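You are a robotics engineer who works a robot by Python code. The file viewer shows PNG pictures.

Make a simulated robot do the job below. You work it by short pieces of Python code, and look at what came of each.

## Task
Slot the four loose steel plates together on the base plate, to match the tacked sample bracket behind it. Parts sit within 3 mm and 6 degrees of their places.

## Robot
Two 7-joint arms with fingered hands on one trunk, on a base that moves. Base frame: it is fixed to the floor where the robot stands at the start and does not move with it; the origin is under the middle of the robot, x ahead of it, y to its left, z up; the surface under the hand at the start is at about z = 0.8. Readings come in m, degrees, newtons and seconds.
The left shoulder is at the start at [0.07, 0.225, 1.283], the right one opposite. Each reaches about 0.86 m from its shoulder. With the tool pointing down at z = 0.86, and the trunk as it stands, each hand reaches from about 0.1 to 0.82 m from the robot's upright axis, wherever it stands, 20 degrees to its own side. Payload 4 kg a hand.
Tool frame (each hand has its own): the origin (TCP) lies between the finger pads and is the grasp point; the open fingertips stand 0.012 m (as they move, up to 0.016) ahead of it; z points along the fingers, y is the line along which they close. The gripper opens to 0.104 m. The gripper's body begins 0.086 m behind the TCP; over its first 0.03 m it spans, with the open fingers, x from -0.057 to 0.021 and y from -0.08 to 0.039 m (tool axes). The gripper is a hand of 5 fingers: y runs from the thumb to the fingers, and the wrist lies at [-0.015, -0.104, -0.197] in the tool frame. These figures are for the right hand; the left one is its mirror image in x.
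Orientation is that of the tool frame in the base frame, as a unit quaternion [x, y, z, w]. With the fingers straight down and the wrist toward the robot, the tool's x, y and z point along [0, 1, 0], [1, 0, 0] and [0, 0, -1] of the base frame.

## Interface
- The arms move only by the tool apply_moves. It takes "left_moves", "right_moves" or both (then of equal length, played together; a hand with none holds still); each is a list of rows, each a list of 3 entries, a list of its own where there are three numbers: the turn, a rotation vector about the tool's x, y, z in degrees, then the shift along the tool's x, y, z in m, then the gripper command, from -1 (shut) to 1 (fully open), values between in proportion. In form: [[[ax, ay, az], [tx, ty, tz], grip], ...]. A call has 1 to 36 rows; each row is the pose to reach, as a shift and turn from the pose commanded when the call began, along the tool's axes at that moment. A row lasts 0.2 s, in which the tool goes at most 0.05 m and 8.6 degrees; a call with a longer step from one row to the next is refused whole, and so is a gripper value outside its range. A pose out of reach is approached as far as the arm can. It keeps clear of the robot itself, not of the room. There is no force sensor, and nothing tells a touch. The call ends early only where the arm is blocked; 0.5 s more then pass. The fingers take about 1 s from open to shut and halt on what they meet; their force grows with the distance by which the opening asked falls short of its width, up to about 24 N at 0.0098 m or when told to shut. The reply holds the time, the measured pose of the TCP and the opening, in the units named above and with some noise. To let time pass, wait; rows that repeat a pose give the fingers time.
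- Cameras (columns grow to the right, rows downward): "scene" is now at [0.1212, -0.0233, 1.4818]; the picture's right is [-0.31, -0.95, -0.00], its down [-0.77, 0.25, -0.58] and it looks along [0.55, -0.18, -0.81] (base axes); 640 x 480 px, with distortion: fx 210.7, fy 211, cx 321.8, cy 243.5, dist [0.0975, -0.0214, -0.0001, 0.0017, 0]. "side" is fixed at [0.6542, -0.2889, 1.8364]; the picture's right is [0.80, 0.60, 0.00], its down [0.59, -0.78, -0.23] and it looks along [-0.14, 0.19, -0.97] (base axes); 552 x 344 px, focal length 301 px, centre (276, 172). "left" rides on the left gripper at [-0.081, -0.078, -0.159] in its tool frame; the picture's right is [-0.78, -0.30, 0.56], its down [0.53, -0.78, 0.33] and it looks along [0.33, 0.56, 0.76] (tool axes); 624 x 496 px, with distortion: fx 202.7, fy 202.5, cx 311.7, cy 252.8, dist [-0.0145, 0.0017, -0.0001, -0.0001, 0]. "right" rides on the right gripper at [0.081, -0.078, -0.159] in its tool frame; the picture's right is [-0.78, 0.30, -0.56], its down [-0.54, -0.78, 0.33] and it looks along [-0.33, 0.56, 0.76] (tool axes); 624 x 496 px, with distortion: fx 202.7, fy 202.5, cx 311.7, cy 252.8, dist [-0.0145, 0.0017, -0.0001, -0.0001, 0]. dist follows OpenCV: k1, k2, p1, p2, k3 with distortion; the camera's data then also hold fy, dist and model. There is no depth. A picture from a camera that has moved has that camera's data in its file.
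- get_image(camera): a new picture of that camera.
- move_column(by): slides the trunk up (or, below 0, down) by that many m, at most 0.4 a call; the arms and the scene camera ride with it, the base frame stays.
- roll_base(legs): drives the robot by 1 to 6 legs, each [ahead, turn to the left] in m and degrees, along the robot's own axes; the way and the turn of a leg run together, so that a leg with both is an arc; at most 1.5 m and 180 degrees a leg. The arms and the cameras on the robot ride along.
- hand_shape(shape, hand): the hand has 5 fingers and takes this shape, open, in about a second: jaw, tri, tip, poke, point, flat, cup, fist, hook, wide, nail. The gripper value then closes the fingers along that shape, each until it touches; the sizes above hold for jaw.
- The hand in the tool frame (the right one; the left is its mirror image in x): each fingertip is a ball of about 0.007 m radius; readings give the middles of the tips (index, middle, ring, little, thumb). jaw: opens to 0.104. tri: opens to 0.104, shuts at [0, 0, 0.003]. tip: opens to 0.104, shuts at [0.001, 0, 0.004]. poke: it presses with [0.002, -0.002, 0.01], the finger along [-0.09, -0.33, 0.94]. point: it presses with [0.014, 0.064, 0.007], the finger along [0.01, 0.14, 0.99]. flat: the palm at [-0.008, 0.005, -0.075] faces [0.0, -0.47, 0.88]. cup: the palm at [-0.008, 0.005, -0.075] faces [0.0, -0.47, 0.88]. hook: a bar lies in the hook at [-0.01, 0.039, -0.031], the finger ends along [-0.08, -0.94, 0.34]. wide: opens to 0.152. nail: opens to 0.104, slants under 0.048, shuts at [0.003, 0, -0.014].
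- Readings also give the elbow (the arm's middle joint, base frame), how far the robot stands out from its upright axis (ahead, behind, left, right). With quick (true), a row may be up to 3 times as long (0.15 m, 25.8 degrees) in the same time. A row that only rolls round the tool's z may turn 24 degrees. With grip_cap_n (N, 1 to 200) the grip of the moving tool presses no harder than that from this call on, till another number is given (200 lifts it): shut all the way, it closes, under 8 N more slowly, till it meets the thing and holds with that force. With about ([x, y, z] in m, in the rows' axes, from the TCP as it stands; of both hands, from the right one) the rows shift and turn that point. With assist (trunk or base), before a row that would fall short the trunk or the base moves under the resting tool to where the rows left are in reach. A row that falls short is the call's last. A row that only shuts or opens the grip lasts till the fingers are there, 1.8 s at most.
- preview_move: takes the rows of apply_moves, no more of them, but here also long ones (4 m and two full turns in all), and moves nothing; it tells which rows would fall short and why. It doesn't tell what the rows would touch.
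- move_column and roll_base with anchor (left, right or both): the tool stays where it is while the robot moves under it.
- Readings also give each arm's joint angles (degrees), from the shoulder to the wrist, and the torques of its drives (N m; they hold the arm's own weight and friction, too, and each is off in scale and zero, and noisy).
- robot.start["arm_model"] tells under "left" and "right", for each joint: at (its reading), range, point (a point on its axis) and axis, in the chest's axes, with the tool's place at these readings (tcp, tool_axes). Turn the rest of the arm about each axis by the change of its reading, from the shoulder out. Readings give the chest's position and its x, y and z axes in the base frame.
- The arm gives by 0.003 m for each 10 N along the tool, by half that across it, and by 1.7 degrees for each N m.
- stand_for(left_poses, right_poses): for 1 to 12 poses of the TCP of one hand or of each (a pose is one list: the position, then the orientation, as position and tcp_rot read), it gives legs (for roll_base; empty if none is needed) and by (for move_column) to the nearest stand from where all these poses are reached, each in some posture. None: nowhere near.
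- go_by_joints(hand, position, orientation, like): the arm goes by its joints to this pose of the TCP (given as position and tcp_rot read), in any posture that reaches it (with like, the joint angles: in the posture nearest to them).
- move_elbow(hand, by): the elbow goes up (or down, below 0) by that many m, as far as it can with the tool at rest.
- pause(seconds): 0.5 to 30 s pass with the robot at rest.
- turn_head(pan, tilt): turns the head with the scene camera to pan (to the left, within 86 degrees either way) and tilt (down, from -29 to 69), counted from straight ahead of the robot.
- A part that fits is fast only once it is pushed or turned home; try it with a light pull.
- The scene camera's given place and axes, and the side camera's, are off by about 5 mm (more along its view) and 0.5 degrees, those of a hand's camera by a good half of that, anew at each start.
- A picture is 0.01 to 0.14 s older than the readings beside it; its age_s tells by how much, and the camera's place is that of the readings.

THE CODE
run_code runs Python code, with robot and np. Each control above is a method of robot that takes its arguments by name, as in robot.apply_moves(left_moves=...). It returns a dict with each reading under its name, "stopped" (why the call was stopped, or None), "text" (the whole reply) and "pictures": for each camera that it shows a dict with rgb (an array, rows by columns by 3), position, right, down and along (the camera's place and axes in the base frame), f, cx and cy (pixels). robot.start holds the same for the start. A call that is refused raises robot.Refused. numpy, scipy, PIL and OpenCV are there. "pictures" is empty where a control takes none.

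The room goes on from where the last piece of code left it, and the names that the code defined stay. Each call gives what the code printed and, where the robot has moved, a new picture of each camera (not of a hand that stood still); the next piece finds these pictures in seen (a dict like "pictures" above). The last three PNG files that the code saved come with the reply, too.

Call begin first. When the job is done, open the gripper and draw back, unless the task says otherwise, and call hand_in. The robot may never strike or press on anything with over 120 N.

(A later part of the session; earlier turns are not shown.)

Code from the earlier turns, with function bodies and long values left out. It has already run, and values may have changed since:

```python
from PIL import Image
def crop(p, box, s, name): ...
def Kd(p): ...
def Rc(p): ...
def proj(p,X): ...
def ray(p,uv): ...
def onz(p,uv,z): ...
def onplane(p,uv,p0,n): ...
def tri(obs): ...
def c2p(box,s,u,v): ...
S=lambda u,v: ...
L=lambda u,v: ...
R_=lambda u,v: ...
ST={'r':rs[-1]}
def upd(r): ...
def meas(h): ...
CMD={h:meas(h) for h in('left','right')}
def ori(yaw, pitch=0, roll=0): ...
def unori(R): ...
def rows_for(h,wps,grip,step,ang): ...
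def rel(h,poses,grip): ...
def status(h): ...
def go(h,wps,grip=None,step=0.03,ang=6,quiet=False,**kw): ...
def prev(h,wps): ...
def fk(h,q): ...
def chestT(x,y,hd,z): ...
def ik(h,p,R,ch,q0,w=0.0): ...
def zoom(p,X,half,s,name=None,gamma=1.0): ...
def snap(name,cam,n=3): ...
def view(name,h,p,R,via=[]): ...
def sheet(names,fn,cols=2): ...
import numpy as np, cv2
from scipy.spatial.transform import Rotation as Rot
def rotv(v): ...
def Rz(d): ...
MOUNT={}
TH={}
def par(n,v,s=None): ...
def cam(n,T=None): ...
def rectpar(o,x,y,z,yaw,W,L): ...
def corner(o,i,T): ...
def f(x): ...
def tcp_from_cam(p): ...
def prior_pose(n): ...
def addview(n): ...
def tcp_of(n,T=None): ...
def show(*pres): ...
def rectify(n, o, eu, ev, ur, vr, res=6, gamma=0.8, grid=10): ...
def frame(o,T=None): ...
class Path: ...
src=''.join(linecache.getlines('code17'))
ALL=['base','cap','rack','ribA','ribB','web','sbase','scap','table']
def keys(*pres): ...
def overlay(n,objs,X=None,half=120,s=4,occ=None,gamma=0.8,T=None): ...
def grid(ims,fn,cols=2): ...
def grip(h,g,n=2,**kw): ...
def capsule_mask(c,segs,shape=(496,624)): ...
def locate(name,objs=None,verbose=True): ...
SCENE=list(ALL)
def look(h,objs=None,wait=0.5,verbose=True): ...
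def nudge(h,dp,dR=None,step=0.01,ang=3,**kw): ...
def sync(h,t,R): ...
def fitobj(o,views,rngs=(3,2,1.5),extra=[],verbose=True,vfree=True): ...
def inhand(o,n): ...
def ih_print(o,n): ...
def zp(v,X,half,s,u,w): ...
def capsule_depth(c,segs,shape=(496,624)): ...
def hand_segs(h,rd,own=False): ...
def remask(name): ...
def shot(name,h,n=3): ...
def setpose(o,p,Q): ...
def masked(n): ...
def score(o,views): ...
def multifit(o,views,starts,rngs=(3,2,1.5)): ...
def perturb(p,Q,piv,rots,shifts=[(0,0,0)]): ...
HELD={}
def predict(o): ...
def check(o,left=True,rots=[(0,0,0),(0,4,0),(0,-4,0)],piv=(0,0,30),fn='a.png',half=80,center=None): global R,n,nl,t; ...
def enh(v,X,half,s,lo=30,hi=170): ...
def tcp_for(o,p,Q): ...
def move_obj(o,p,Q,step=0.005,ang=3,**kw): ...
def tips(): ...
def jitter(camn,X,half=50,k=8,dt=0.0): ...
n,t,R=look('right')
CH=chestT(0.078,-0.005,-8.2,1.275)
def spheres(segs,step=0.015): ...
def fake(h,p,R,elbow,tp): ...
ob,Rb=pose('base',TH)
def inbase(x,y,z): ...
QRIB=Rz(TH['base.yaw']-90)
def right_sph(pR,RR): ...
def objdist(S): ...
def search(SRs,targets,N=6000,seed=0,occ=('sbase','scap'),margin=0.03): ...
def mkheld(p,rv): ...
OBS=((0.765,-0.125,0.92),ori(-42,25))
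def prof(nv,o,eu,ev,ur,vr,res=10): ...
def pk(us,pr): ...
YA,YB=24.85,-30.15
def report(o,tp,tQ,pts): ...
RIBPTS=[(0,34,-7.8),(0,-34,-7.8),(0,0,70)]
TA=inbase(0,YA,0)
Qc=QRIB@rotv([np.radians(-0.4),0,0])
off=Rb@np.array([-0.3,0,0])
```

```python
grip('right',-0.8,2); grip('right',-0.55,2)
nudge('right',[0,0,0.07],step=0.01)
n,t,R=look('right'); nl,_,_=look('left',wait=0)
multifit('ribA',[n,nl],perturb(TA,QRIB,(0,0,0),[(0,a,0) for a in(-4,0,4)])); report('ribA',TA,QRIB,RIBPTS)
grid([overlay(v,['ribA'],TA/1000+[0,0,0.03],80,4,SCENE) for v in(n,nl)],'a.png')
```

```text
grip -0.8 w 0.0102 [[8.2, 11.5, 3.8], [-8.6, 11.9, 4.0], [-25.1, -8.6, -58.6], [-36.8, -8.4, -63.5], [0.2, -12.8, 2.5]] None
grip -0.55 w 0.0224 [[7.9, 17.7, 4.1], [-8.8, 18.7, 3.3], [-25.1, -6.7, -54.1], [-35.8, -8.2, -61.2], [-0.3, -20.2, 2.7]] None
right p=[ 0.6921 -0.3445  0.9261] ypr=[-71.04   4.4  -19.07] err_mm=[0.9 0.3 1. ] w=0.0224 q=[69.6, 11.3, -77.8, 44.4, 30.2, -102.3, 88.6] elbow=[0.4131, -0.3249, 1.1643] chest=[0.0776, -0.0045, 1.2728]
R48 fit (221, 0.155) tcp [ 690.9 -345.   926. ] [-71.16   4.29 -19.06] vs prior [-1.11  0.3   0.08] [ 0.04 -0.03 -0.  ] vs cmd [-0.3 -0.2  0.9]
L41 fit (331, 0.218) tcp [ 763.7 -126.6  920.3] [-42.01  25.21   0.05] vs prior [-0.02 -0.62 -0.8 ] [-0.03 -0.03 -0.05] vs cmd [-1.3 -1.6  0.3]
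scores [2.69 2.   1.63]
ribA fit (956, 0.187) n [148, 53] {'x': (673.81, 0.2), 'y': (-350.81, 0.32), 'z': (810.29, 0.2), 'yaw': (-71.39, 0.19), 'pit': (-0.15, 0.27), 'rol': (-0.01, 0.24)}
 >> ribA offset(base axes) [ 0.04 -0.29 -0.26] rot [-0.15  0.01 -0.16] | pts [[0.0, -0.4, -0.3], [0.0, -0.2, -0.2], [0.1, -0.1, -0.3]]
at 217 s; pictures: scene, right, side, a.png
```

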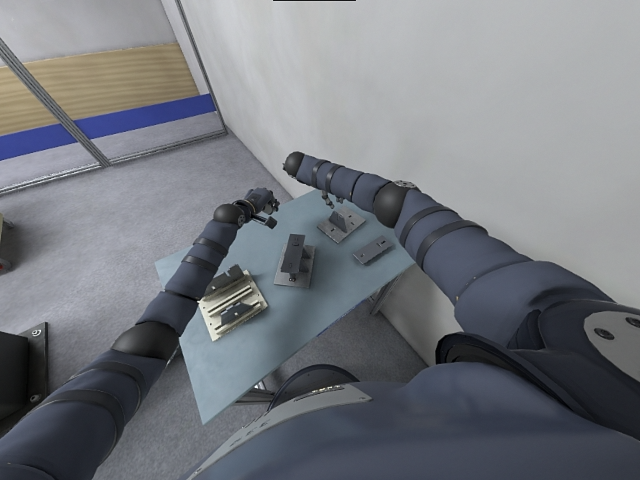

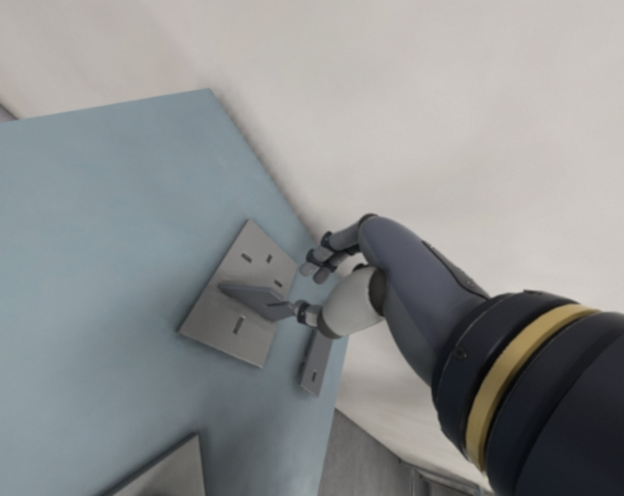

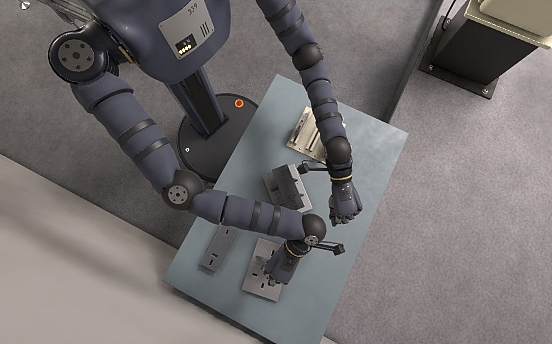

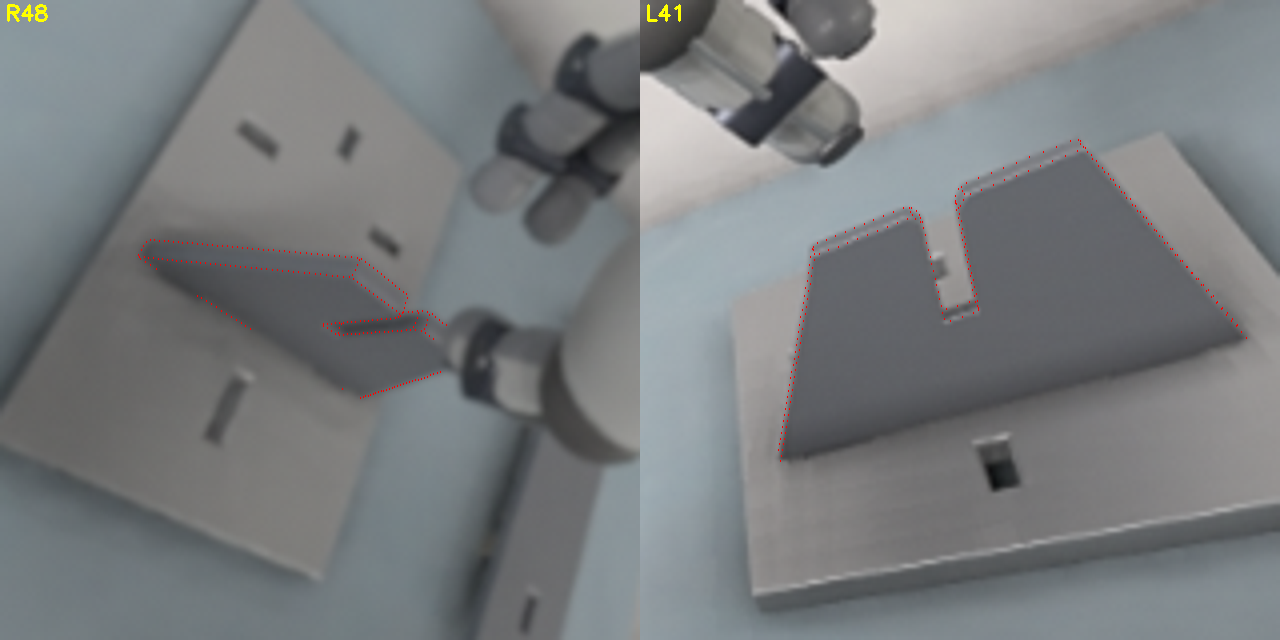

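```python
setpose('ribA',TA+Rb@np.array([0.1,-0.2,-0.1]),QRIB)
STATIC=[o for o in ALL if o!='web']
RACKOBS=((0.63,0.31,0.96),ori(-20,30))
go('left',[((0.74,-0.04,0.99),ori(-40,25)),((0.68,0.2,1.0),ori(-25,25)),RACKOBS])
oW,RW=pose('web',TH); yaw=10.2; ex=Rz(yaw)[:,1]; ey=Rz(yaw)[:,0]; gp=oW/1000-ex*0.001
go('right',[((0.68,-0.33,0.96),ori(-60,0,-8)),((0.63,-0.1,0.97),ori(-10)),((gp[0],gp[1],0.95),ori(yaw))])
go('right',[((gp[0],gp[1],0.91),ori(yaw))],step=0.015)
n,t,R=look('right'); nl,_,_=look('left',wait=0); fitobj('web',[n,nl])
oW,RW=pose('web',TH); gp=oW/1000-ex*0.001
sync('right',t,R); go('right',[((gp[0],gp[1],0.905),ori(yaw)),((gp[0],gp[1],0.866),ori(yaw))],step=0.01)
n,t,R=look('right'); print('tcp in web frame',(t*1000-oW)@RW)
```

```text
left p=[0.6285 0.3092 0.9614] ypr=[-20.23  30.01   0.27] err_mm=[-1.5 -0.8  1.4] w=0.0002 q=[-24.0, 56.5, 10.6, 114.2, 49.0, -21.4, 6.8] elbow=[0.1617, 0.4899, 1.1003] chest=[0.0777, -0.0046, 1.2724]
right p=[0.6026 0.1094 0.9508] ypr=[10.39 -0.6  -0.35] err_mm=[ 0.3 -0.1  0.8] w=0.0224 q=[66.2, -6.5, -85.7, 80.6, 31.5, -79.1, 69.8] elbow=[0.4199, -0.2257, 1.1411] chest=[0.0769, -0.0035, 1.2729]
right p=[0.6022 0.1086 0.909 ] ypr=[10.39 -0.51 -0.28] err_mm=[-0.1 -0.9 -1. ] w=0.0224 q=[62.9, -6.5, -88.8, 77.5, 28.4, -74.6, 71.2] elbow=[0.4118, -0.2228, 1.1267] chest=[0.0774, -0.0048, 1.2733]
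R49 fit (674, 0.213) tcp [601.3 107.  909.4] [10.21 -0.46 -0.09] vs prior [-0.1  -1.09  0.16] [ 0.02 -0.01 -0.07] vs cmd [-0.9 -2.5 -0.6]
L42 fit (241, 0.115) tcp [627.6 309.2 961.5] [-19.95  29.95   0.05] vs prior [-0.51 -0.38  0.37] [-0.07  0.07 -0.04] vs cmd [-2.4 -0.8  1.5]
web fit (1497, 0.185) n [101, 198] {'x': (601.55, 0.57), 'y': (111.35, 0.6), 'z': (815.54, 0.51), 'yaw': (10.34, 0.13), 'pit': (-0.09, 0.28), 'rol': (0.16, 0.29)}
right p=[0.6016 0.1126 0.8661] ypr=[10.39  0.25  0.06] err_mm=[-0.1  2.2  0.1] w=0.0224 q=[59.9, -8.0, -92.3, 72.2, 25.1, -69.3, 73.1] elbow=[0.4026, -0.2121, 1.1088] chest=[0.0782, -0.0045, 1.2711]
R50 fit (688, 0.206) tcp [601.9 112.7 866.2] [10.21  0.24  0.05] vs prior [ 0.55 -0.27  0.7 ] [ 0.01 -0.03 -0.1 ] vs cmd [0.2 2.3 0.2]
tcp in web frame [ 0.6917  1.3913 50.6657]
at 229 s; pictures: scene, right, left, side
```

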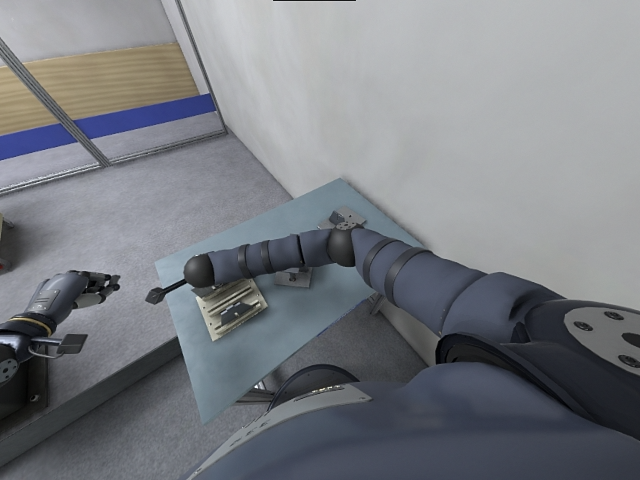

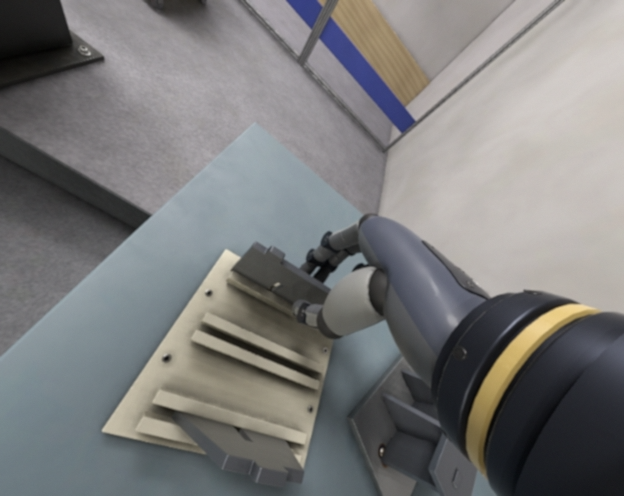

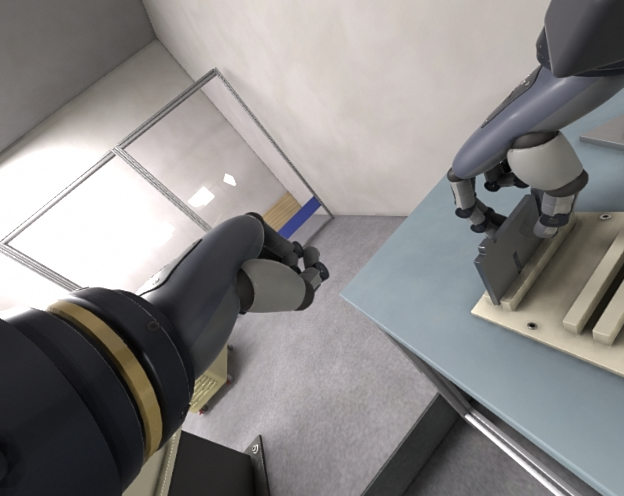

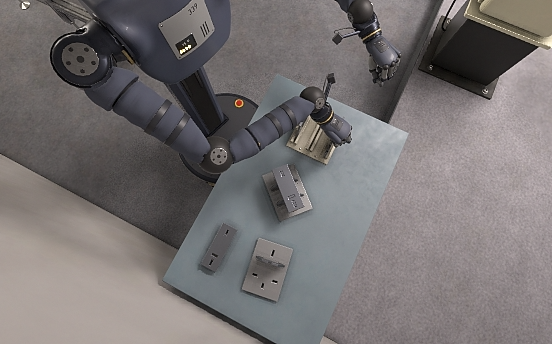

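```python
setpose('web',np.array([602.1,110.7,814.6]),Rz(10.2))
nudge('right',-ex*0.0025,step=0.002)
grip('right',-0.8,2,grip_cap_n=14); grip('right',-1,4)
n,t,R=look('right'); HELD['web']=inhand('web',n); ih_print('web',n); tips()
nudge('right',[0,0,0.008],step=0.002); tips()
check('web',rots=[(0,a,0) for a in(0,3,-3)],piv=(0,0,48),half=80); tips()
```

```text
right p=[0.6016 0.112  0.866 ] ypr=[10.3   0.16 -0.01] err_mm=[-0.6  4.1  0. ] w=0.0224 q=[59.9, -7.7, -92.2, 72.3, 25.2, -69.2, 73.0] elbow=[0.4028, -0.215, 1.109] chest=[0.0783, -0.0045, 1.2711]
grip -0.8 w 0.0086 [[8.9, 10.7, 4.3], [-9.4, 10.5, 3.9], [-25.3, -6.9, -56.3], [-35.8, -7.7, -63.8], [0.3, -12.1, 2.8]] None
grip -1 w 0.0 [[8.8, 7.4, 3.1], [-10.2, 8.0, 4.6], [-24.8, -5.4, -63.8], [-34.9, -7.3, -69.0], [-0.8, -7.1, 2.5]] None
R51 fit (737, 0.211) tcp [602.9 110.8 866. ] [10.25  0.26 -0.01] vs prior [ 1.04 -0.06  0.6 ] [ 0.09 -0.   -0.04] vs cmd [ 0.7  2.9 -0. ]
in hand [ 0.04 -1.04 51.39] rot(tool axes) [0.26 0.01 0.05]
tips [[8.8, 7.4, 3.1], [-10.2, 8.0, 4.6], [-24.9, -5.1, -65.1], [-37.3, -5.9, -70.8], [-0.8, -7.1, 2.5]] 0.0 t 233.2
right p=[0.6041 0.1092 0.8751] ypr=[10.14  0.16 -0.01] err_mm=[1.9 1.3 1.1] w=0.0 q=[60.5, -7.3, -91.5, 73.5, 25.8, -70.2, 72.6] elbow=[0.4052, -0.2139, 1.1117] chest=[0.0783, -0.0048, 1.2713]
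tips [[8.8, 7.4, 3.1], [-10.2, 8.0, 4.6], [-25.2, -4.0, -66.2], [-37.3, -5.9, -70.8], [-0.8, -7.1, 2.5]] 0.0 t 234.4
R52 fit (676, 0.21) tcp [604.2 109.5 874.7] [10.18  0.17 -0.01] vs prior [ 0.56 -0.52  0.68] [-0.02 -0.06 -0.03] vs cmd [2.  1.6 0.7]
L43 fit (219, 0.083) tcp [628.2 309.3 961.1] [-19.94  29.92  -0.01] vs prior [-0.18  0.23  0.42] [-0.08  0.06 -0.05] vs cmd [-1.8 -0.7  1.1]
scores [2.77 1.96 1.12]
web fit (1437, 0.186) n [105, 179] {'x': (604.62, 0.42), 'y': (106.79, 0.46), 'z': (822.18, 0.5), 'yaw': (9.97, 0.15), 'pit': (2.52, 0.24), 'rol': (-1.37, 0.22)}
in hand [-2.7  -0.21 52.61] rot(tool axes) [ 2.67 -1.36  0.17]
tips [[8.8, 7.4, 3.1], [-10.2, 8.0, 4.6], [-25.2, -4.0, -66.2], [-37.3, -5.9, -70.8], [-0.8, -7.1, 2.5]] 0.0 t 234.9
at 235 s; pictures: scene, right, side, a.png
```

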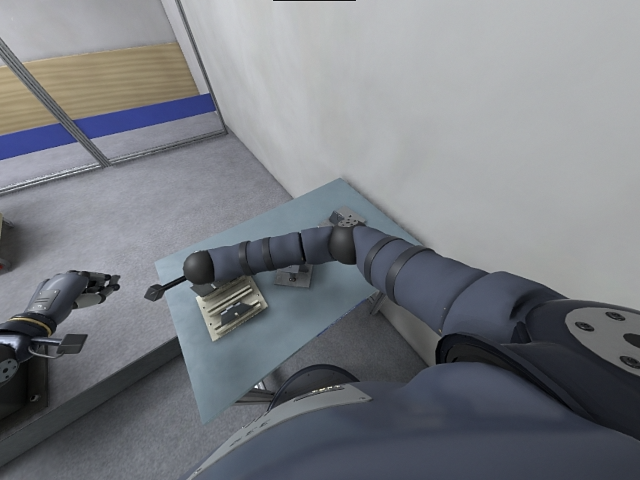

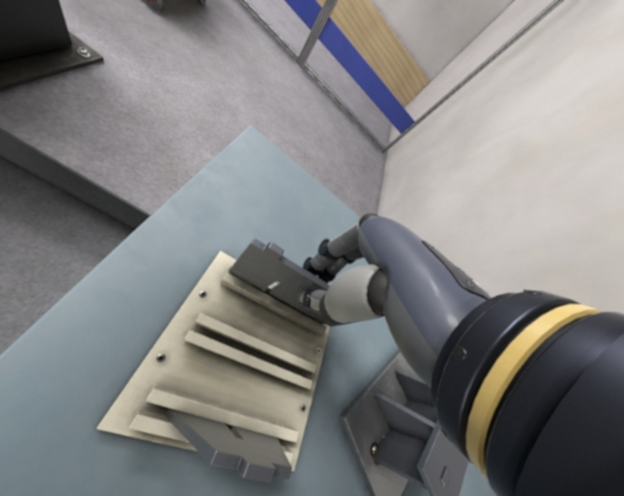

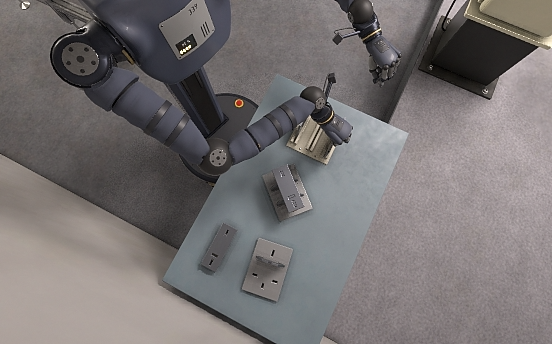

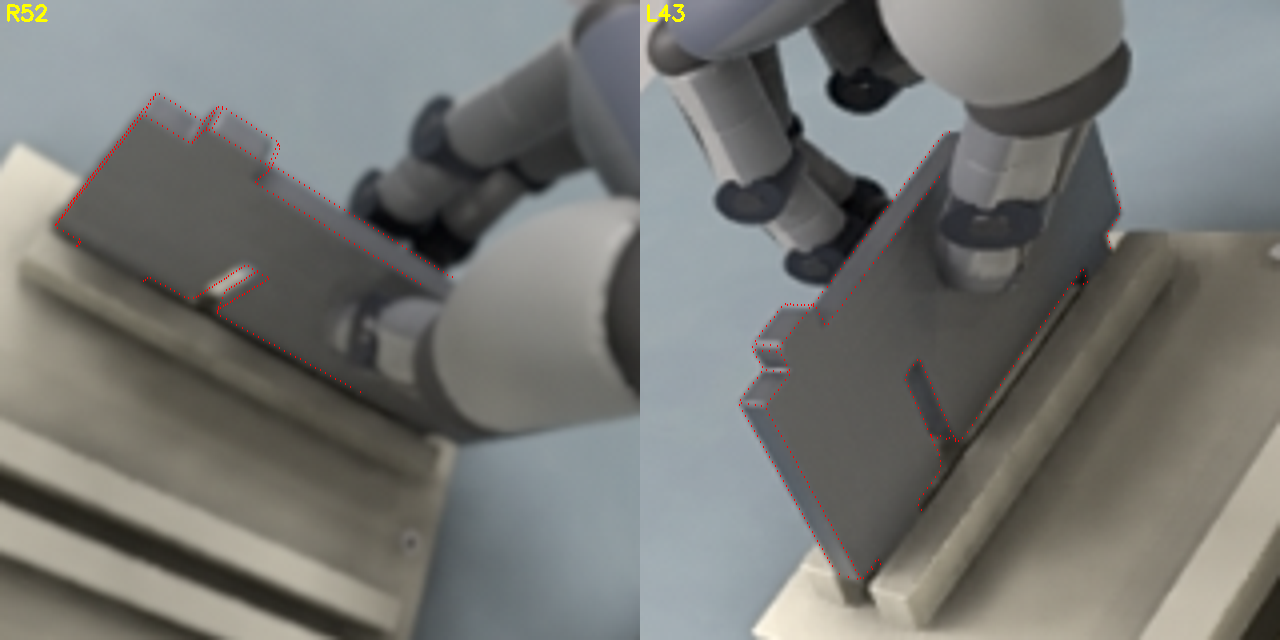

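```python
nudge('right',-ey*0.001+[0,0,0.028],step=0.004); tips()
check('web',rots=[(0,a,c) for a in(0,3,-3) for c in(0,2,-2)],piv=(0,0,48),half=80); tips()
upd(robot.pause(seconds=3)); tips()
check('web',rots=[(0,0,0),(1,0,0),(-1,0,0)],piv=(0,0,48),half=80)
p,Q=pose('web',TH)
Image.fromarray(np.vstack([rectify(v,p-Q[:,0]*3,-Q[:,1],Q[:,2],(-85,85),(-15,85),res=6) for v in(n,nl)])).save('b.png')
```

```text
right p=[0.6017 0.11   0.9018] ypr=[10.23  0.23 -0.1 ] err_mm=[ 0.5  2.3 -0.2] w=0.0 q=[62.3, -6.7, -89.5, 77.0, 27.2, -73.8, 71.9] elbow=[0.4123, -0.22, 1.1199] chest=[0.0782, -0.0047, 1.2713]
tips [[8.8, 7.4, 3.1], [-10.2, 8.0, 4.6], [-25.2, -4.0, -66.2], [-37.3, -5.9, -70.8], [-0.8, -7.1, 2.5]] 0.0 t 236.7
R53 fit (650, 0.235) tcp [602.3 109.5 901.6] [10.19  0.21 -0.02] vs prior [ 0.39 -0.08  0.33] [ 0.06 -0.   -0.01] vs cmd [ 1.1  1.8 -0.4]
L44 fit (235, 0.089) tcp [628.2 309.4 961. ] [-19.94  29.93  -0.02] vs prior [-0.1   0.29  0.41] [-0.09  0.05 -0.05] vs cmd [-1.8 -0.6  1. ]
scores [3.16 3.16 3.14 3.1  3.05 3.05]
web fit (1495, 0.201) n [120, 219] {'x': (601.79, 0.25), 'y': (108.84, 0.31), 'z': (851.17, 0.41), 'yaw': (10.27, 0.09), 'pit': (1.77, 0.1), 'rol': (-0.77, 0.14)}
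in hand [-0.58 -0.8  50.49] rot(tool axes) [ 1.97 -0.78 -0.1 ]
tips [[8.8, 7.4, 3.1], [-10.2, 8.0, 4.6], [-25.2, -4.0, -66.2], [-37.3, -5.9, -70.8], [-0.8, -7.1, 2.5]] 0.0 t 237.2
tips [[8.8, 7.4, 3.1], [-10.2, 8.0, 4.6], [-25.2, -4.0, -66.2], [-37.3, -5.9, -70.8], [-0.8, -7.1, 2.5]] 0.0 t 240.2
R54 fit (649, 0.242) tcp [602.2 109.5 901.5] [10.19  0.21 -0.02] vs prior [ 0.37 -0.12  0.29] [ 0.07  0.   -0.02] vs cmd [ 1.1  1.8 -0.5]
L45 fit (235, 0.089) tcp [628.2 309.3 961. ] [-19.94  29.93  -0.02] vs prior [-0.18  0.26  0.47] [-0.1   0.05 -0.06] vs cmd [-1.8 -0.7  1. ]
scores [3.01 2.99 2.99]
web fit (1489, 0.208) n [121, 209] {'x': (601.65, 0.27), 'y': (108.87, 0.34), 'z': (851.23, 0.44), 'yaw': (10.31, 0.09), 'pit': (1.82, 0.11), 'rol': (-0.8, 0.14)}
in hand [-0.49 -0.91 50.38] rot(tool axes) [ 2.02 -0.8  -0.13]
at 241 s; pictures: scene, right, side, a.png, b.png
```

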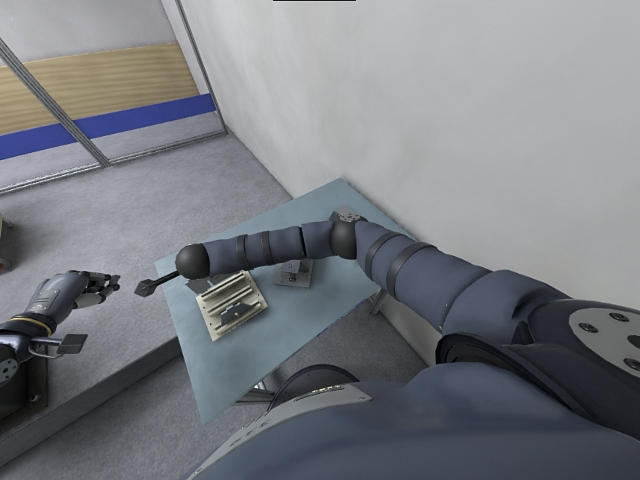

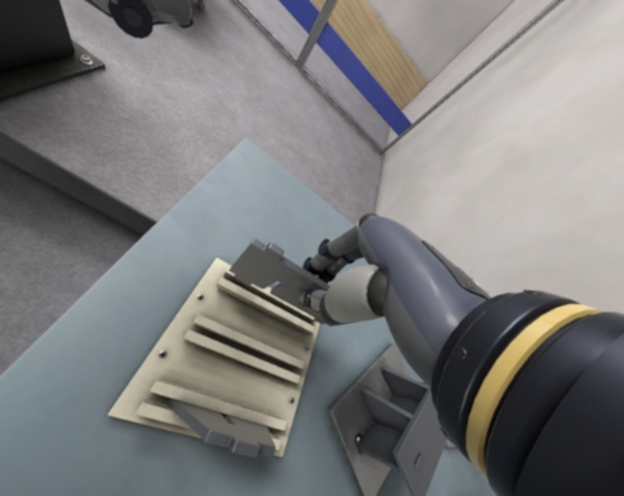

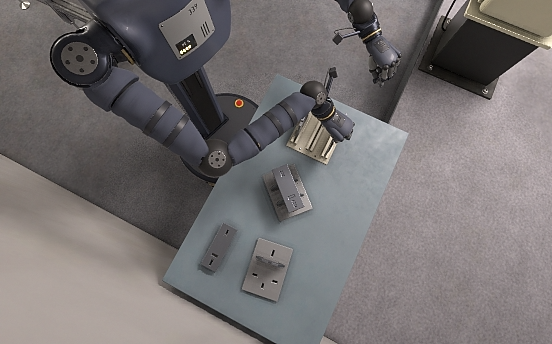

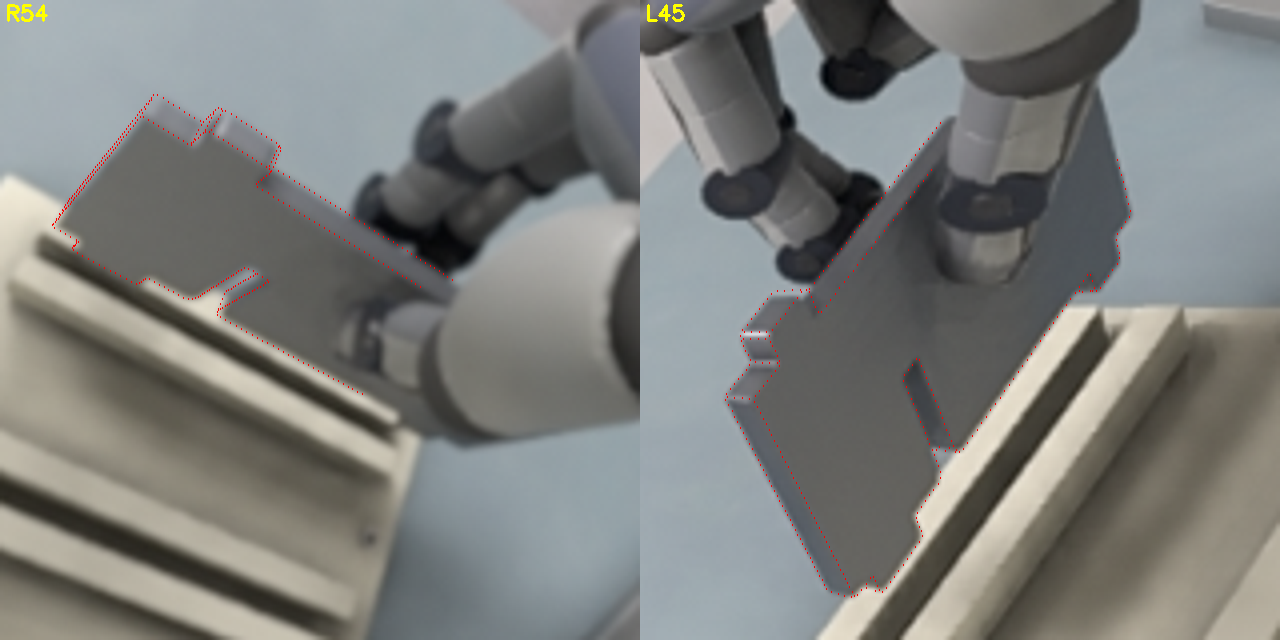

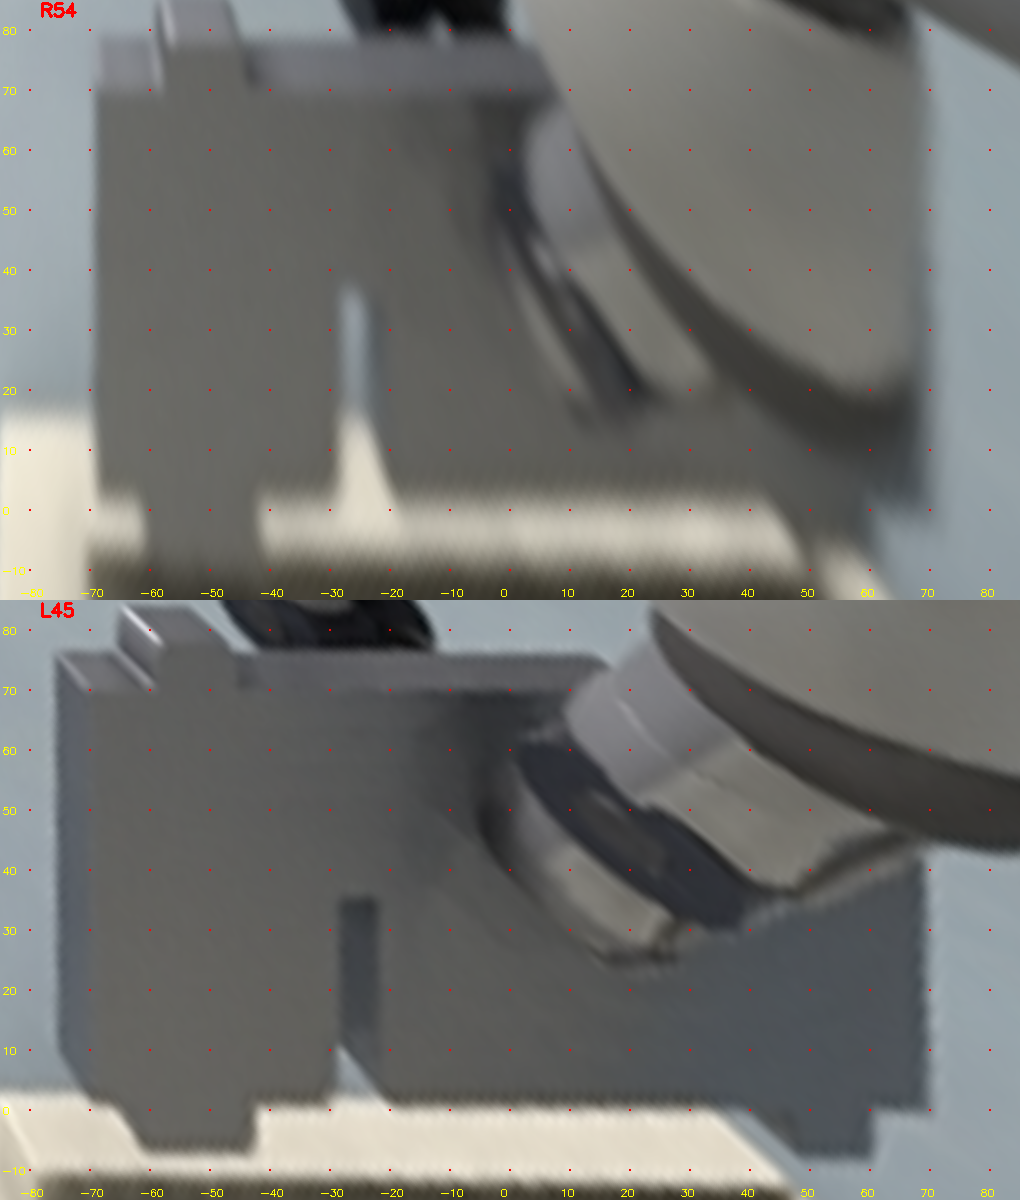

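```python
TW=inbase(0,0,0); QW=Rz(TH['base.yaw'])
def right_sph(pR,RR,q0=[45,25,-45,65,50,-60,-10.]):
    q,e,pts=ik('right',pR,RR,CH,np.array(q0))
    return spheres(hand_segs('right',fake('right',pR,RR,pts[3],ST['r']['right_fingertips']))+[(pts[1],pts[3],0.07,0.065)]),q,e
pR,RR=tcp_for('web',TW,QW); SR,q,e=right_sph(pR,RR); print(pR,unori(RR),q,e)
SR2=right_sph(pR+[0,0,0.05],RR)[0]; SR3=right_sph(pR+[0,0,0.1],RR)[0]
tg=np.array([inbase(-3,y,z) for y in(-70,70) for z in(0,110)])/1000
res=search([SR,SR2,SR3],tg,N=50000); print(len(res))
camR=pR+RR.apply(MOUNT['right'][0]); m=inbase(0,0,30)/1000; dR=(m-camR)/np.linalg.norm(m-camR)
out=[]
for r_ in res[:600]:
    d=(m-r_[5])/np.linalg.norm(m-r_[5]); ang=np.degrees(np.arccos(d@dR)); out.append((r_[0]*np.sin(np.radians(ang)),ang,r_))
out.sort(key=lambda a:-a[0])
for s_,ang,r_ in out[:14]:
    q,e,pts=ik('left',r_[1],ori(*r_[2]),CH,np.array([40,5,-45,70,25,-35,0.]))
    print(round(r_[0],2),round(ang),r_[1],np.round(r_[2]),round(r_[3],3),round(r_[4],3),r_[5],np.round(q),round(e,1))
```

```text
[ 0.6809 -0.3746  0.8609] [18.62  2.02  0.81] [ 39.479   36.542  -38.6828  69.2411  59.5795 -50.7643 -15.4201] 0.0005177644513877863
606
1.55 35 [ 0.6784 -0.2204  0.9428] [-42.  46.  45.] 0.045 0.028 [ 0.4944 -0.2828  0.9269] [ 26. -17. -53.  60. -82. -54.  64.] 0.1
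1.12 47 [ 0.5915 -0.2289  0.9513] [-53.  72.  49.] 0.055 0.039 [ 0.4136 -0.2815  0.8914] [  21.  -12.  -68.   58. -107.  -70.   99.] 0.0
1.05 48 [ 0.5567 -0.215   0.9432] [-43.  65.  50.] 0.071 0.05 [ 0.3873 -0.2956  0.8901] [  15.  -16.  -66.   60. -106.  -76.   86.] 0.0
1.05 48 [ 0.5515 -0.2475  0.952 ] [-40.  69.  49.] 0.045 0.057 [ 0.3876 -0.337   0.896 ] [ 27. -23. -83.  46. -87. -91.  90.] 0.0
1.02 46 [ 0.5506 -0.1728  0.945 ] [-39.  64.  42.] 0.112 0.025 [ 0.3736 -0.2436  0.9038] [  -1.  -13.  -50.   77. -121.  -57.   88.] 0.0
1.37 32 [ 0.6354 -0.188   0.9343] [-22.  44.  27.] 0.068 0.028 [ 0.4614 -0.2734  0.9557] [ 22. -13. -58.  73. -70. -67.  63.] 0.0
0.97 47 [ 0.5794 -0.251   0.9256] [-25.  67.  26.] 0.047 0.05 [ 0.4017 -0.3256  0.8958] [ 25. -21. -75.  47. -90. -80. 100.] 0.0
0.97 47 [ 0.531  -0.1961  0.915 ] [-23.  48.  40.] 0.087 0.045 [ 0.3711 -0.3072  0.9042] [ 15. -19. -70.  64. -84. -87.  68.] 0.0
1.03 43 [ 0.6082 -0.2185  0.9337] [-44.  50.  46.] 0.043 0.029 [ 0.4249 -0.28    0.9086] [ 15. -16. -55.  68. -95. -57.  68.] 0.0
1.08 40 [ 0.5959 -0.2418  0.9557] [-5. 73. -3.] 0.048 0.051 [ 0.4109 -0.2977  0.9298] [  17.  -17.  -60.   58. -110.  -66.  111.] 0.1
1.04 41 [ 0.5307 -0.1987  0.8846] [ 1. 41. 15.] 0.093 0.025 [ 0.388  -0.3215  0.9352] [ 19. -20. -70.  64. -68. -92.  80.] 0.0
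1.04 41 [ 0.6071 -0.2367  0.9067] [-11.  57.  11.] 0.047 0.031 [ 0.429  -0.3151  0.9189] [ 24. -18. -67.  54. -83. -72.  96.] 0.0
0.9 49 [ 0.5773 -0.216   0.8958] [-34.  49.  39.] 0.071 0.027 [ 0.3983 -0.2925  0.8856] [ 16. -16. -63.  62. -88. -68.  73.] 0.0
1.06 39 [ 0.5353 -0.1703  0.9229] [-11.  46.  24.] 0.102 0.032 [ 0.3771 -0.282   0.9456] [ 10. -15. -64.  78. -82. -82.  67.] 0.0
at 241 s; pictures: none, as the robot has not moved
```

```python
sync('right',t,R); p0,R0_=CMD['right']
pH,RH=tcp_for('web',TW+[0,0,92],QW)
wp=[(np.r_[p0[:2],0.985],R0_),((pH[0],pH[1],0.985),RH),(pH,RH)]
print(prev('right',wp)[:100])
go('right',wp[:1],step=0.015); go('right',wp[1:],step=0.025); tips()
go('left',[((0.68,0.2,1.0),ori(-25,25)),((0.75,-0.04,0.98),ori(-40,25)),OBS])
WEBPTS=[(0,52,-7.8),(0,-54,-7.8),(0,25,0),(0,25,35)]
check('web',rots=[(0,a,c) for a in(0,2,-2) for c in(0,2,-2)],piv=(0,0,48),half=100); report('web',TW,QW,WEBPTS); tips()
```

```text
every row is in reach
right fingertips at the last pose, as now bent (base frame): [[0.687, -0.364, 
right p=[0.6025 0.1103 0.9852] ypr=[10.14  0.25  0.06] err_mm=[0.3 0.8 0.2] w=0.0 q=[72.0, -6.3, -86.8, 83.2, 36.3, -80.6, 72.5] elbow=[0.4339, -0.2254, 1.1731] chest=[0.0773, -0.005, 1.2723]
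right p=[ 0.6849 -0.3753  0.9523] ypr=[18.63  1.85  0.76] err_mm=[ 4.  -0.7 -0.6] w=0.0 q=[69.5, 51.1, -80.7, 78.6, 78.9, -42.0, 1.0] elbow=[0.2905, -0.5082, 1.1986] chest=[0.0786, -0.0053, 1.2756]
tips [[8.8, 7.4, 3.1], [-9.8, 8.6, 3.7], [-25.2, -4.0, -66.2], [-37.3, -5.9, -70.8], [-1.9, -6.7, 2.7]] 0.0 t 247.3
left p=[ 0.7609 -0.1277  0.922 ] ypr=[-42.13  25.03   0.01] err_mm=[-4.1 -2.7  2. ] w=0.0002 q=[39.7, 6.5, -39.7, 68.9, 29.1, -35.6, -0.6] elbow=[0.4041, 0.2049, 1.034] chest=[0.0782, -0.0048, 1.2756]
R55 fit (298, 0.196) tcp [ 684.9 -375.2  952.1] [18.55  1.85  0.82] vs prior [ 0.27  0.22 -0.51] [ 0.06 -0.   -0.  ] vs cmd [ 4.  -0.6 -0.9]
L46 fit (388, 0.201) tcp [ 762.2 -128.7  920.8] [-42.04  25.12  -0.09] vs prior [ 0.72 -0.84 -0.75] [-0.04  0.02 -0.01] vs cmd [-2.8 -3.7  0.8]
scores [2.56 2.56 2.51 1.96 1.77 1.64]
web fit (1199, 0.209) n [142, 128] {'x': (685.28, 0.14), 'y': (-375.45, 0.27), 'z': (900.67, 0.17), 'yaw': (20.41, 0.06), 'pit': (0.15, 0.07), 'rol': (0.23, 0.13)}
in hand [-1.09 -1.22 51.29] rot(tool axes) [ 2.03 -0.57 -1.87]
 >> web offset(base axes) [ 2.97 -2.46 90.13] rot [0.23 0.15 1.64] | pts [[1.5, -2.4, 90.3], [4.5, -2.4, 89.9], [2.3, -2.5, 90.2], [2.4, -2.6, 90.2]]
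tips [[8.0, 6.3, 4.3], [-10.5, 8.8, 3.8], [-25.2, -4.0, -66.2], [-37.3, -5.9, -70.8], [-0.9, -8.0, 3.1]] 0.0 t 252.0
at 252 s; pictures: scene, right, left, side, a.png
```

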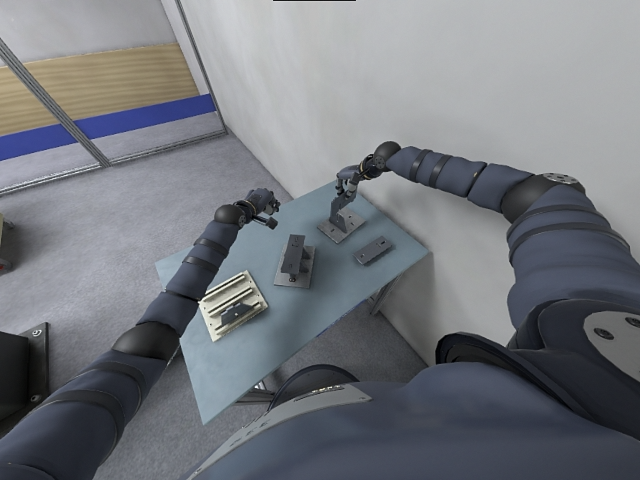

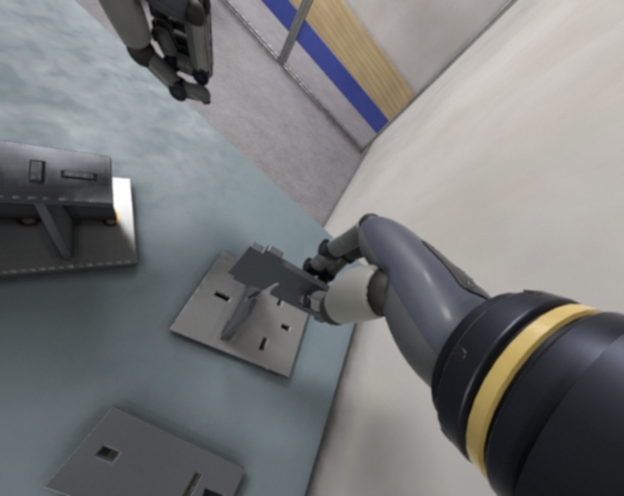

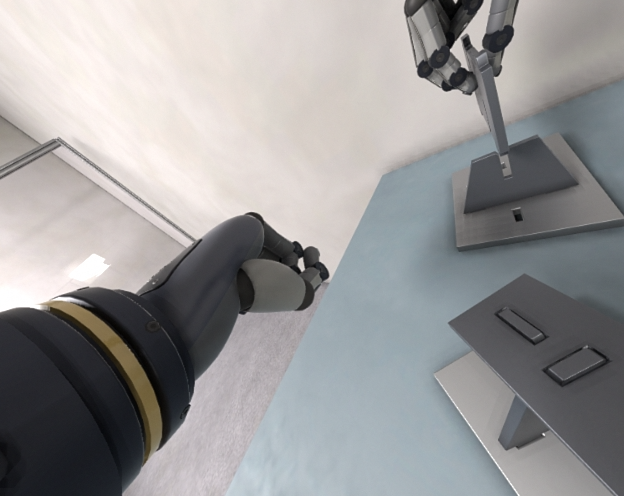

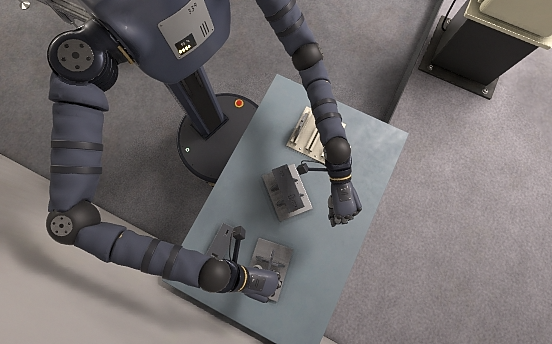

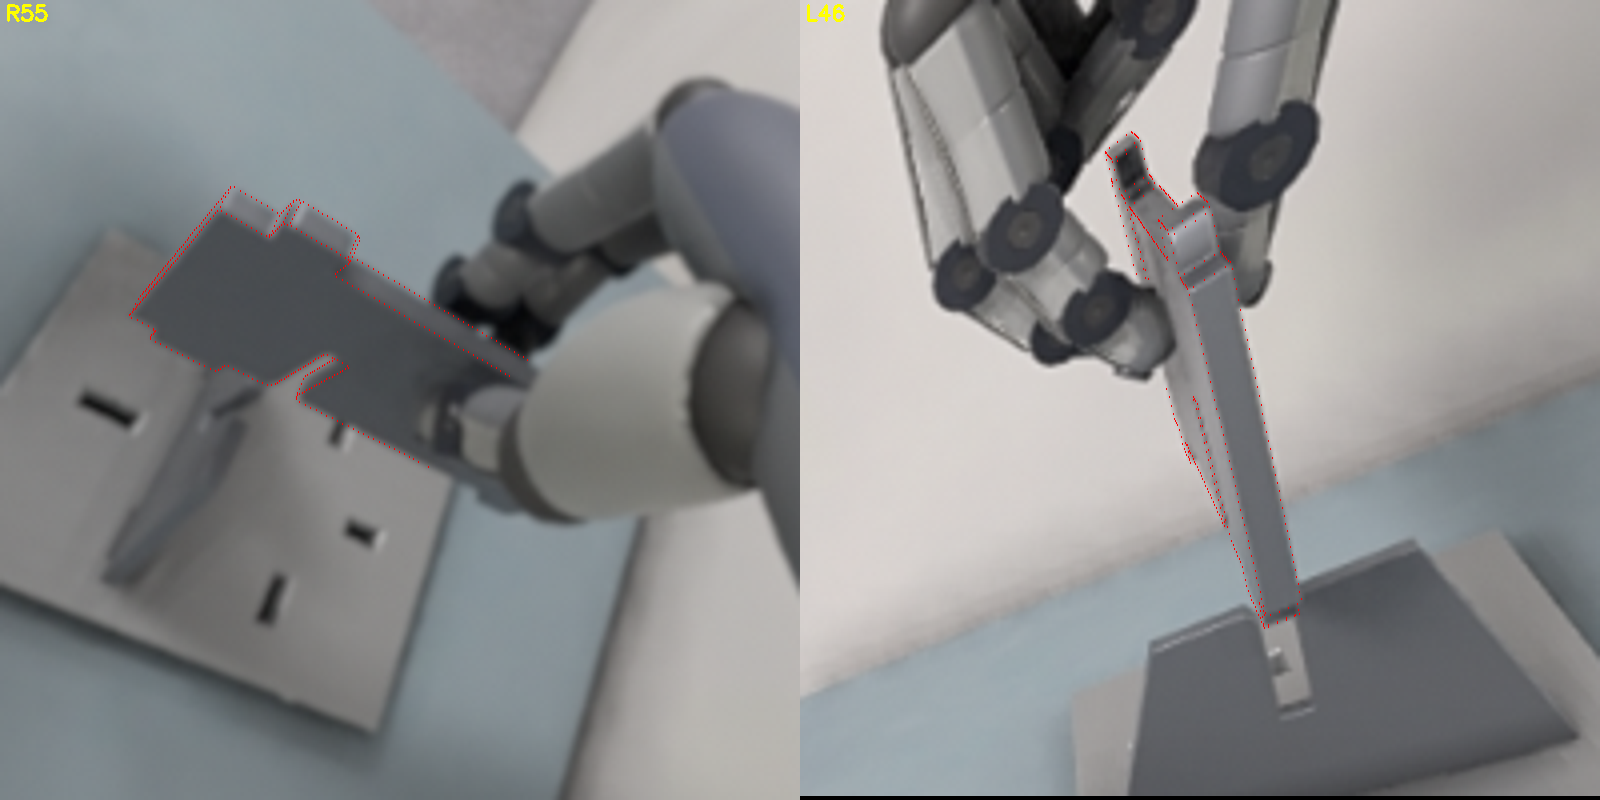

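```python
sync('right',t,R)
go('right',[tcp_for('web',TW+[0,0,86],QW),tcp_for('web',TW+[0,0,75],QW)],step=0.004,ang=2)
check('web',rots=[(0,0,c) for c in(0,1.5,-1.5)],piv=(0,0,48),half=100); report('web',TW,QW,WEBPTS); tips()
```

```text
right p=[ 0.6782 -0.3727  0.9369] ypr=[17.33  2.14  0.58] err_mm=[-2.7  1.   0. ] w=0.0 q=[67.6, 51.5, -81.3, 80.1, 75.0, -39.8, 5.2] elbow=[0.286, -0.5082, 1.1935] chest=[0.0785, -0.0052, 1.2756]
R56 fit (315, 0.186) tcp [ 678.2 -372.5  937.1] [17.15  2.17  0.58] vs prior [ 0.21 -0.2   0.06] [0.05 0.02 0.04] vs cmd [-2.7  1.2  0.3]
L47 fit (386, 0.202) tcp [ 762.2 -128.6  920.8] [-42.05  25.12  -0.09] vs prior [ 0.67 -0.68 -0.7 ] [-0.04  0.01 -0.02] vs cmd [-2.8 -3.6  0.8]
scores [2.33 2.33 1.98]
web fit (1230, 0.192) n [154, 128] {'x': (678.45, 0.14), 'y': (-370.19, 0.29), 'z': (886.24, 0.16), 'yaw': (18.38, 0.06), 'pit': (-0.36, 0.07), 'rol': (-0.17, 0.13)}
in hand [ 1.65 -1.18 50.98] rot(tool axes) [ 1.77 -0.75 -1.21]
 >> web offset(base axes) [-1.8   4.72 75.7 ] rot [-0.17 -0.36 -0.38] | pts [[-1.4, 4.7, 75.5], [-2.1, 4.7, 75.9], [-1.6, 4.7, 75.6], [-1.9, 4.8, 75.6]]
tips [[7.9, 8.1, 3.9], [-10.5, 8.8, 3.8], [-25.2, -4.0, -66.2], [-37.3, -5.9, -70.8], [-0.9, -8.0, 3.1]] 0.0 t 254.6
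at 255 s; pictures: scene, right, side, a.png
```

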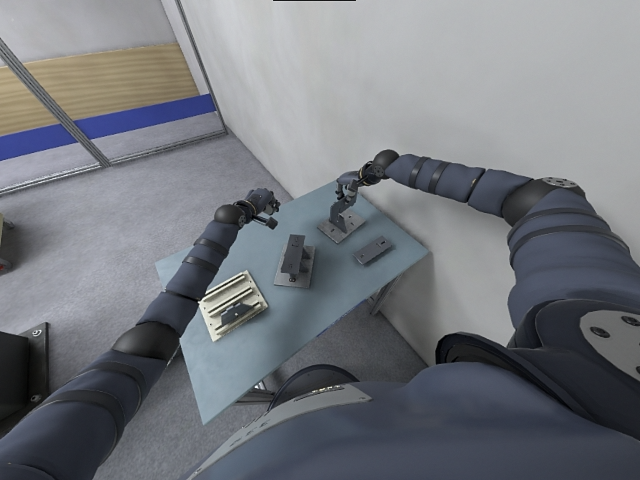

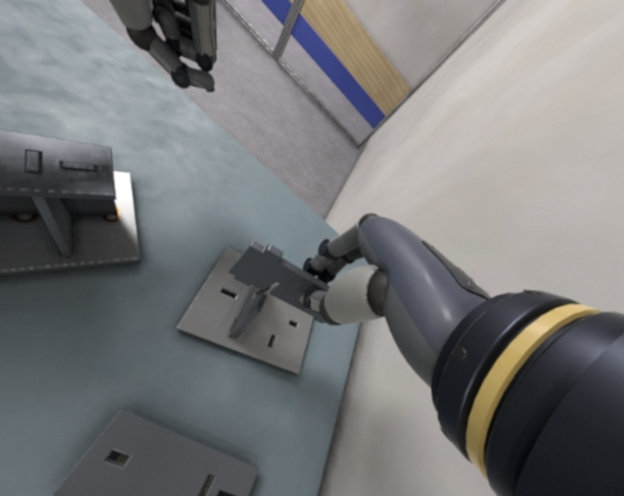

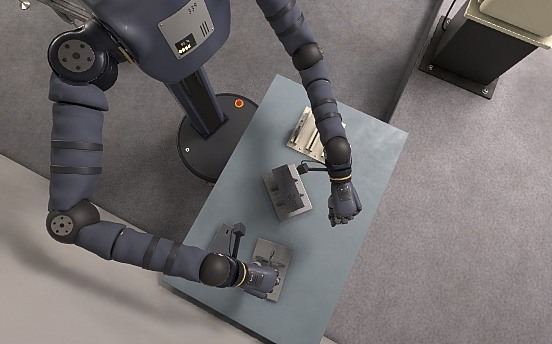

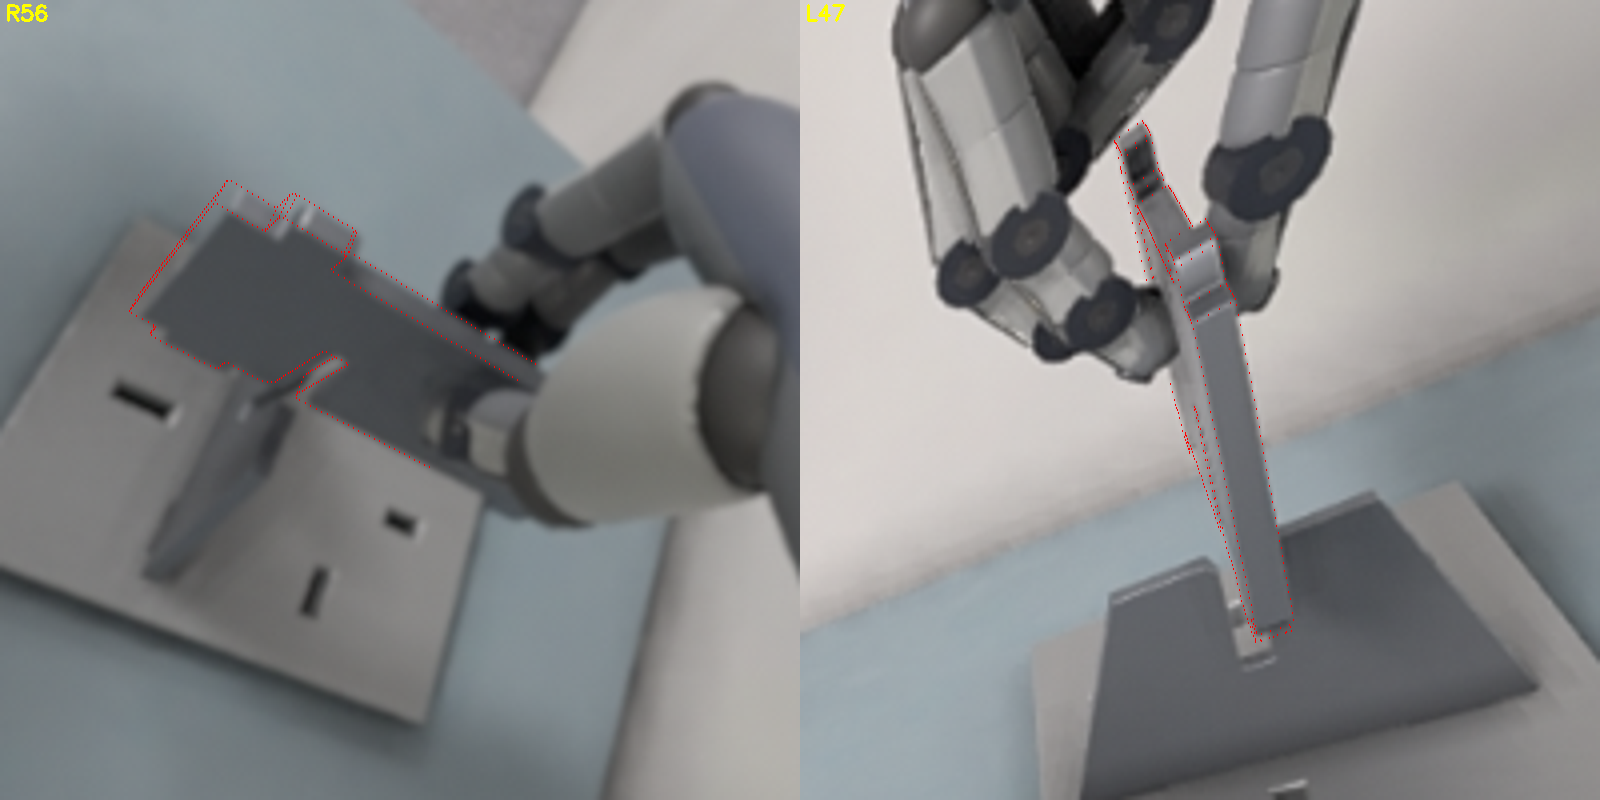

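```python
s3=src[src.index('def match('):src.index('def solve(')]
s3=s3.replace("tree=cKDTree(alluv)","tree=cKDTree(alluv); allsil=np.concatenate([s['sil'] for s in SS]); allo=np.concatenate([[s['o']]*len(s['uv']) for s in SS])")
s3=s3.replace("if ((dn>0.3)&(dn<minsep)&(dt<1.3)).any(): ok[i]=False","cf=(dn>0.3)&(dn<minsep)&(dt<1.3)\n            if s['sil'][i] and s['o'] in('web','ribA','ribB'): cf&=allsil[nb]|(allo[nb]!=s['o'])\n            if cf.any(): ok[i]=False")
exec(s3)
p,Q=pose('web',TH)
multifit('web',[n,nl],perturb(p,Q,(0,0,48),[(0,0,0),(1,0,0),(-1,0,0)],[(0,dy,0) for dy in(0,-2,-4)])); ih_print('web',n); HELD['web']=inhand('web',n); report('web',TW,QW,WEBPTS)
grid([overlay(v,['web','ribA'],pose('web',TH)[0]/1000+[0,0,0.01],100,4,SCENE) for v in(n,nl)],'a.png')
```

```text
scores [2.56 2.56 2.56 2.56 2.55 2.55]
web fit (1369, 0.208) n [189, 150] {'x': (679.65, 0.1), 'y': (-374.13, 0.13), 'z': (885.61, 0.14), 'yaw': (18.44, 0.05), 'pit': (-0.27, 0.07), 'rol': (-0.13, 0.11)}
in hand [-2.51 -0.98 51.5 ] rot(tool axes) [ 1.91 -0.69 -1.3 ]
 >> web offset(base axes) [-1.93  0.6  75.07] rot [-0.13 -0.27 -0.33] | pts [[-1.6, 0.6, 74.9], [-2.2, 0.6, 75.2], [-1.8, 0.6, 75.0], [-1.9, 0.7, 75.0]]
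at 255 s; pictures: a.png
```

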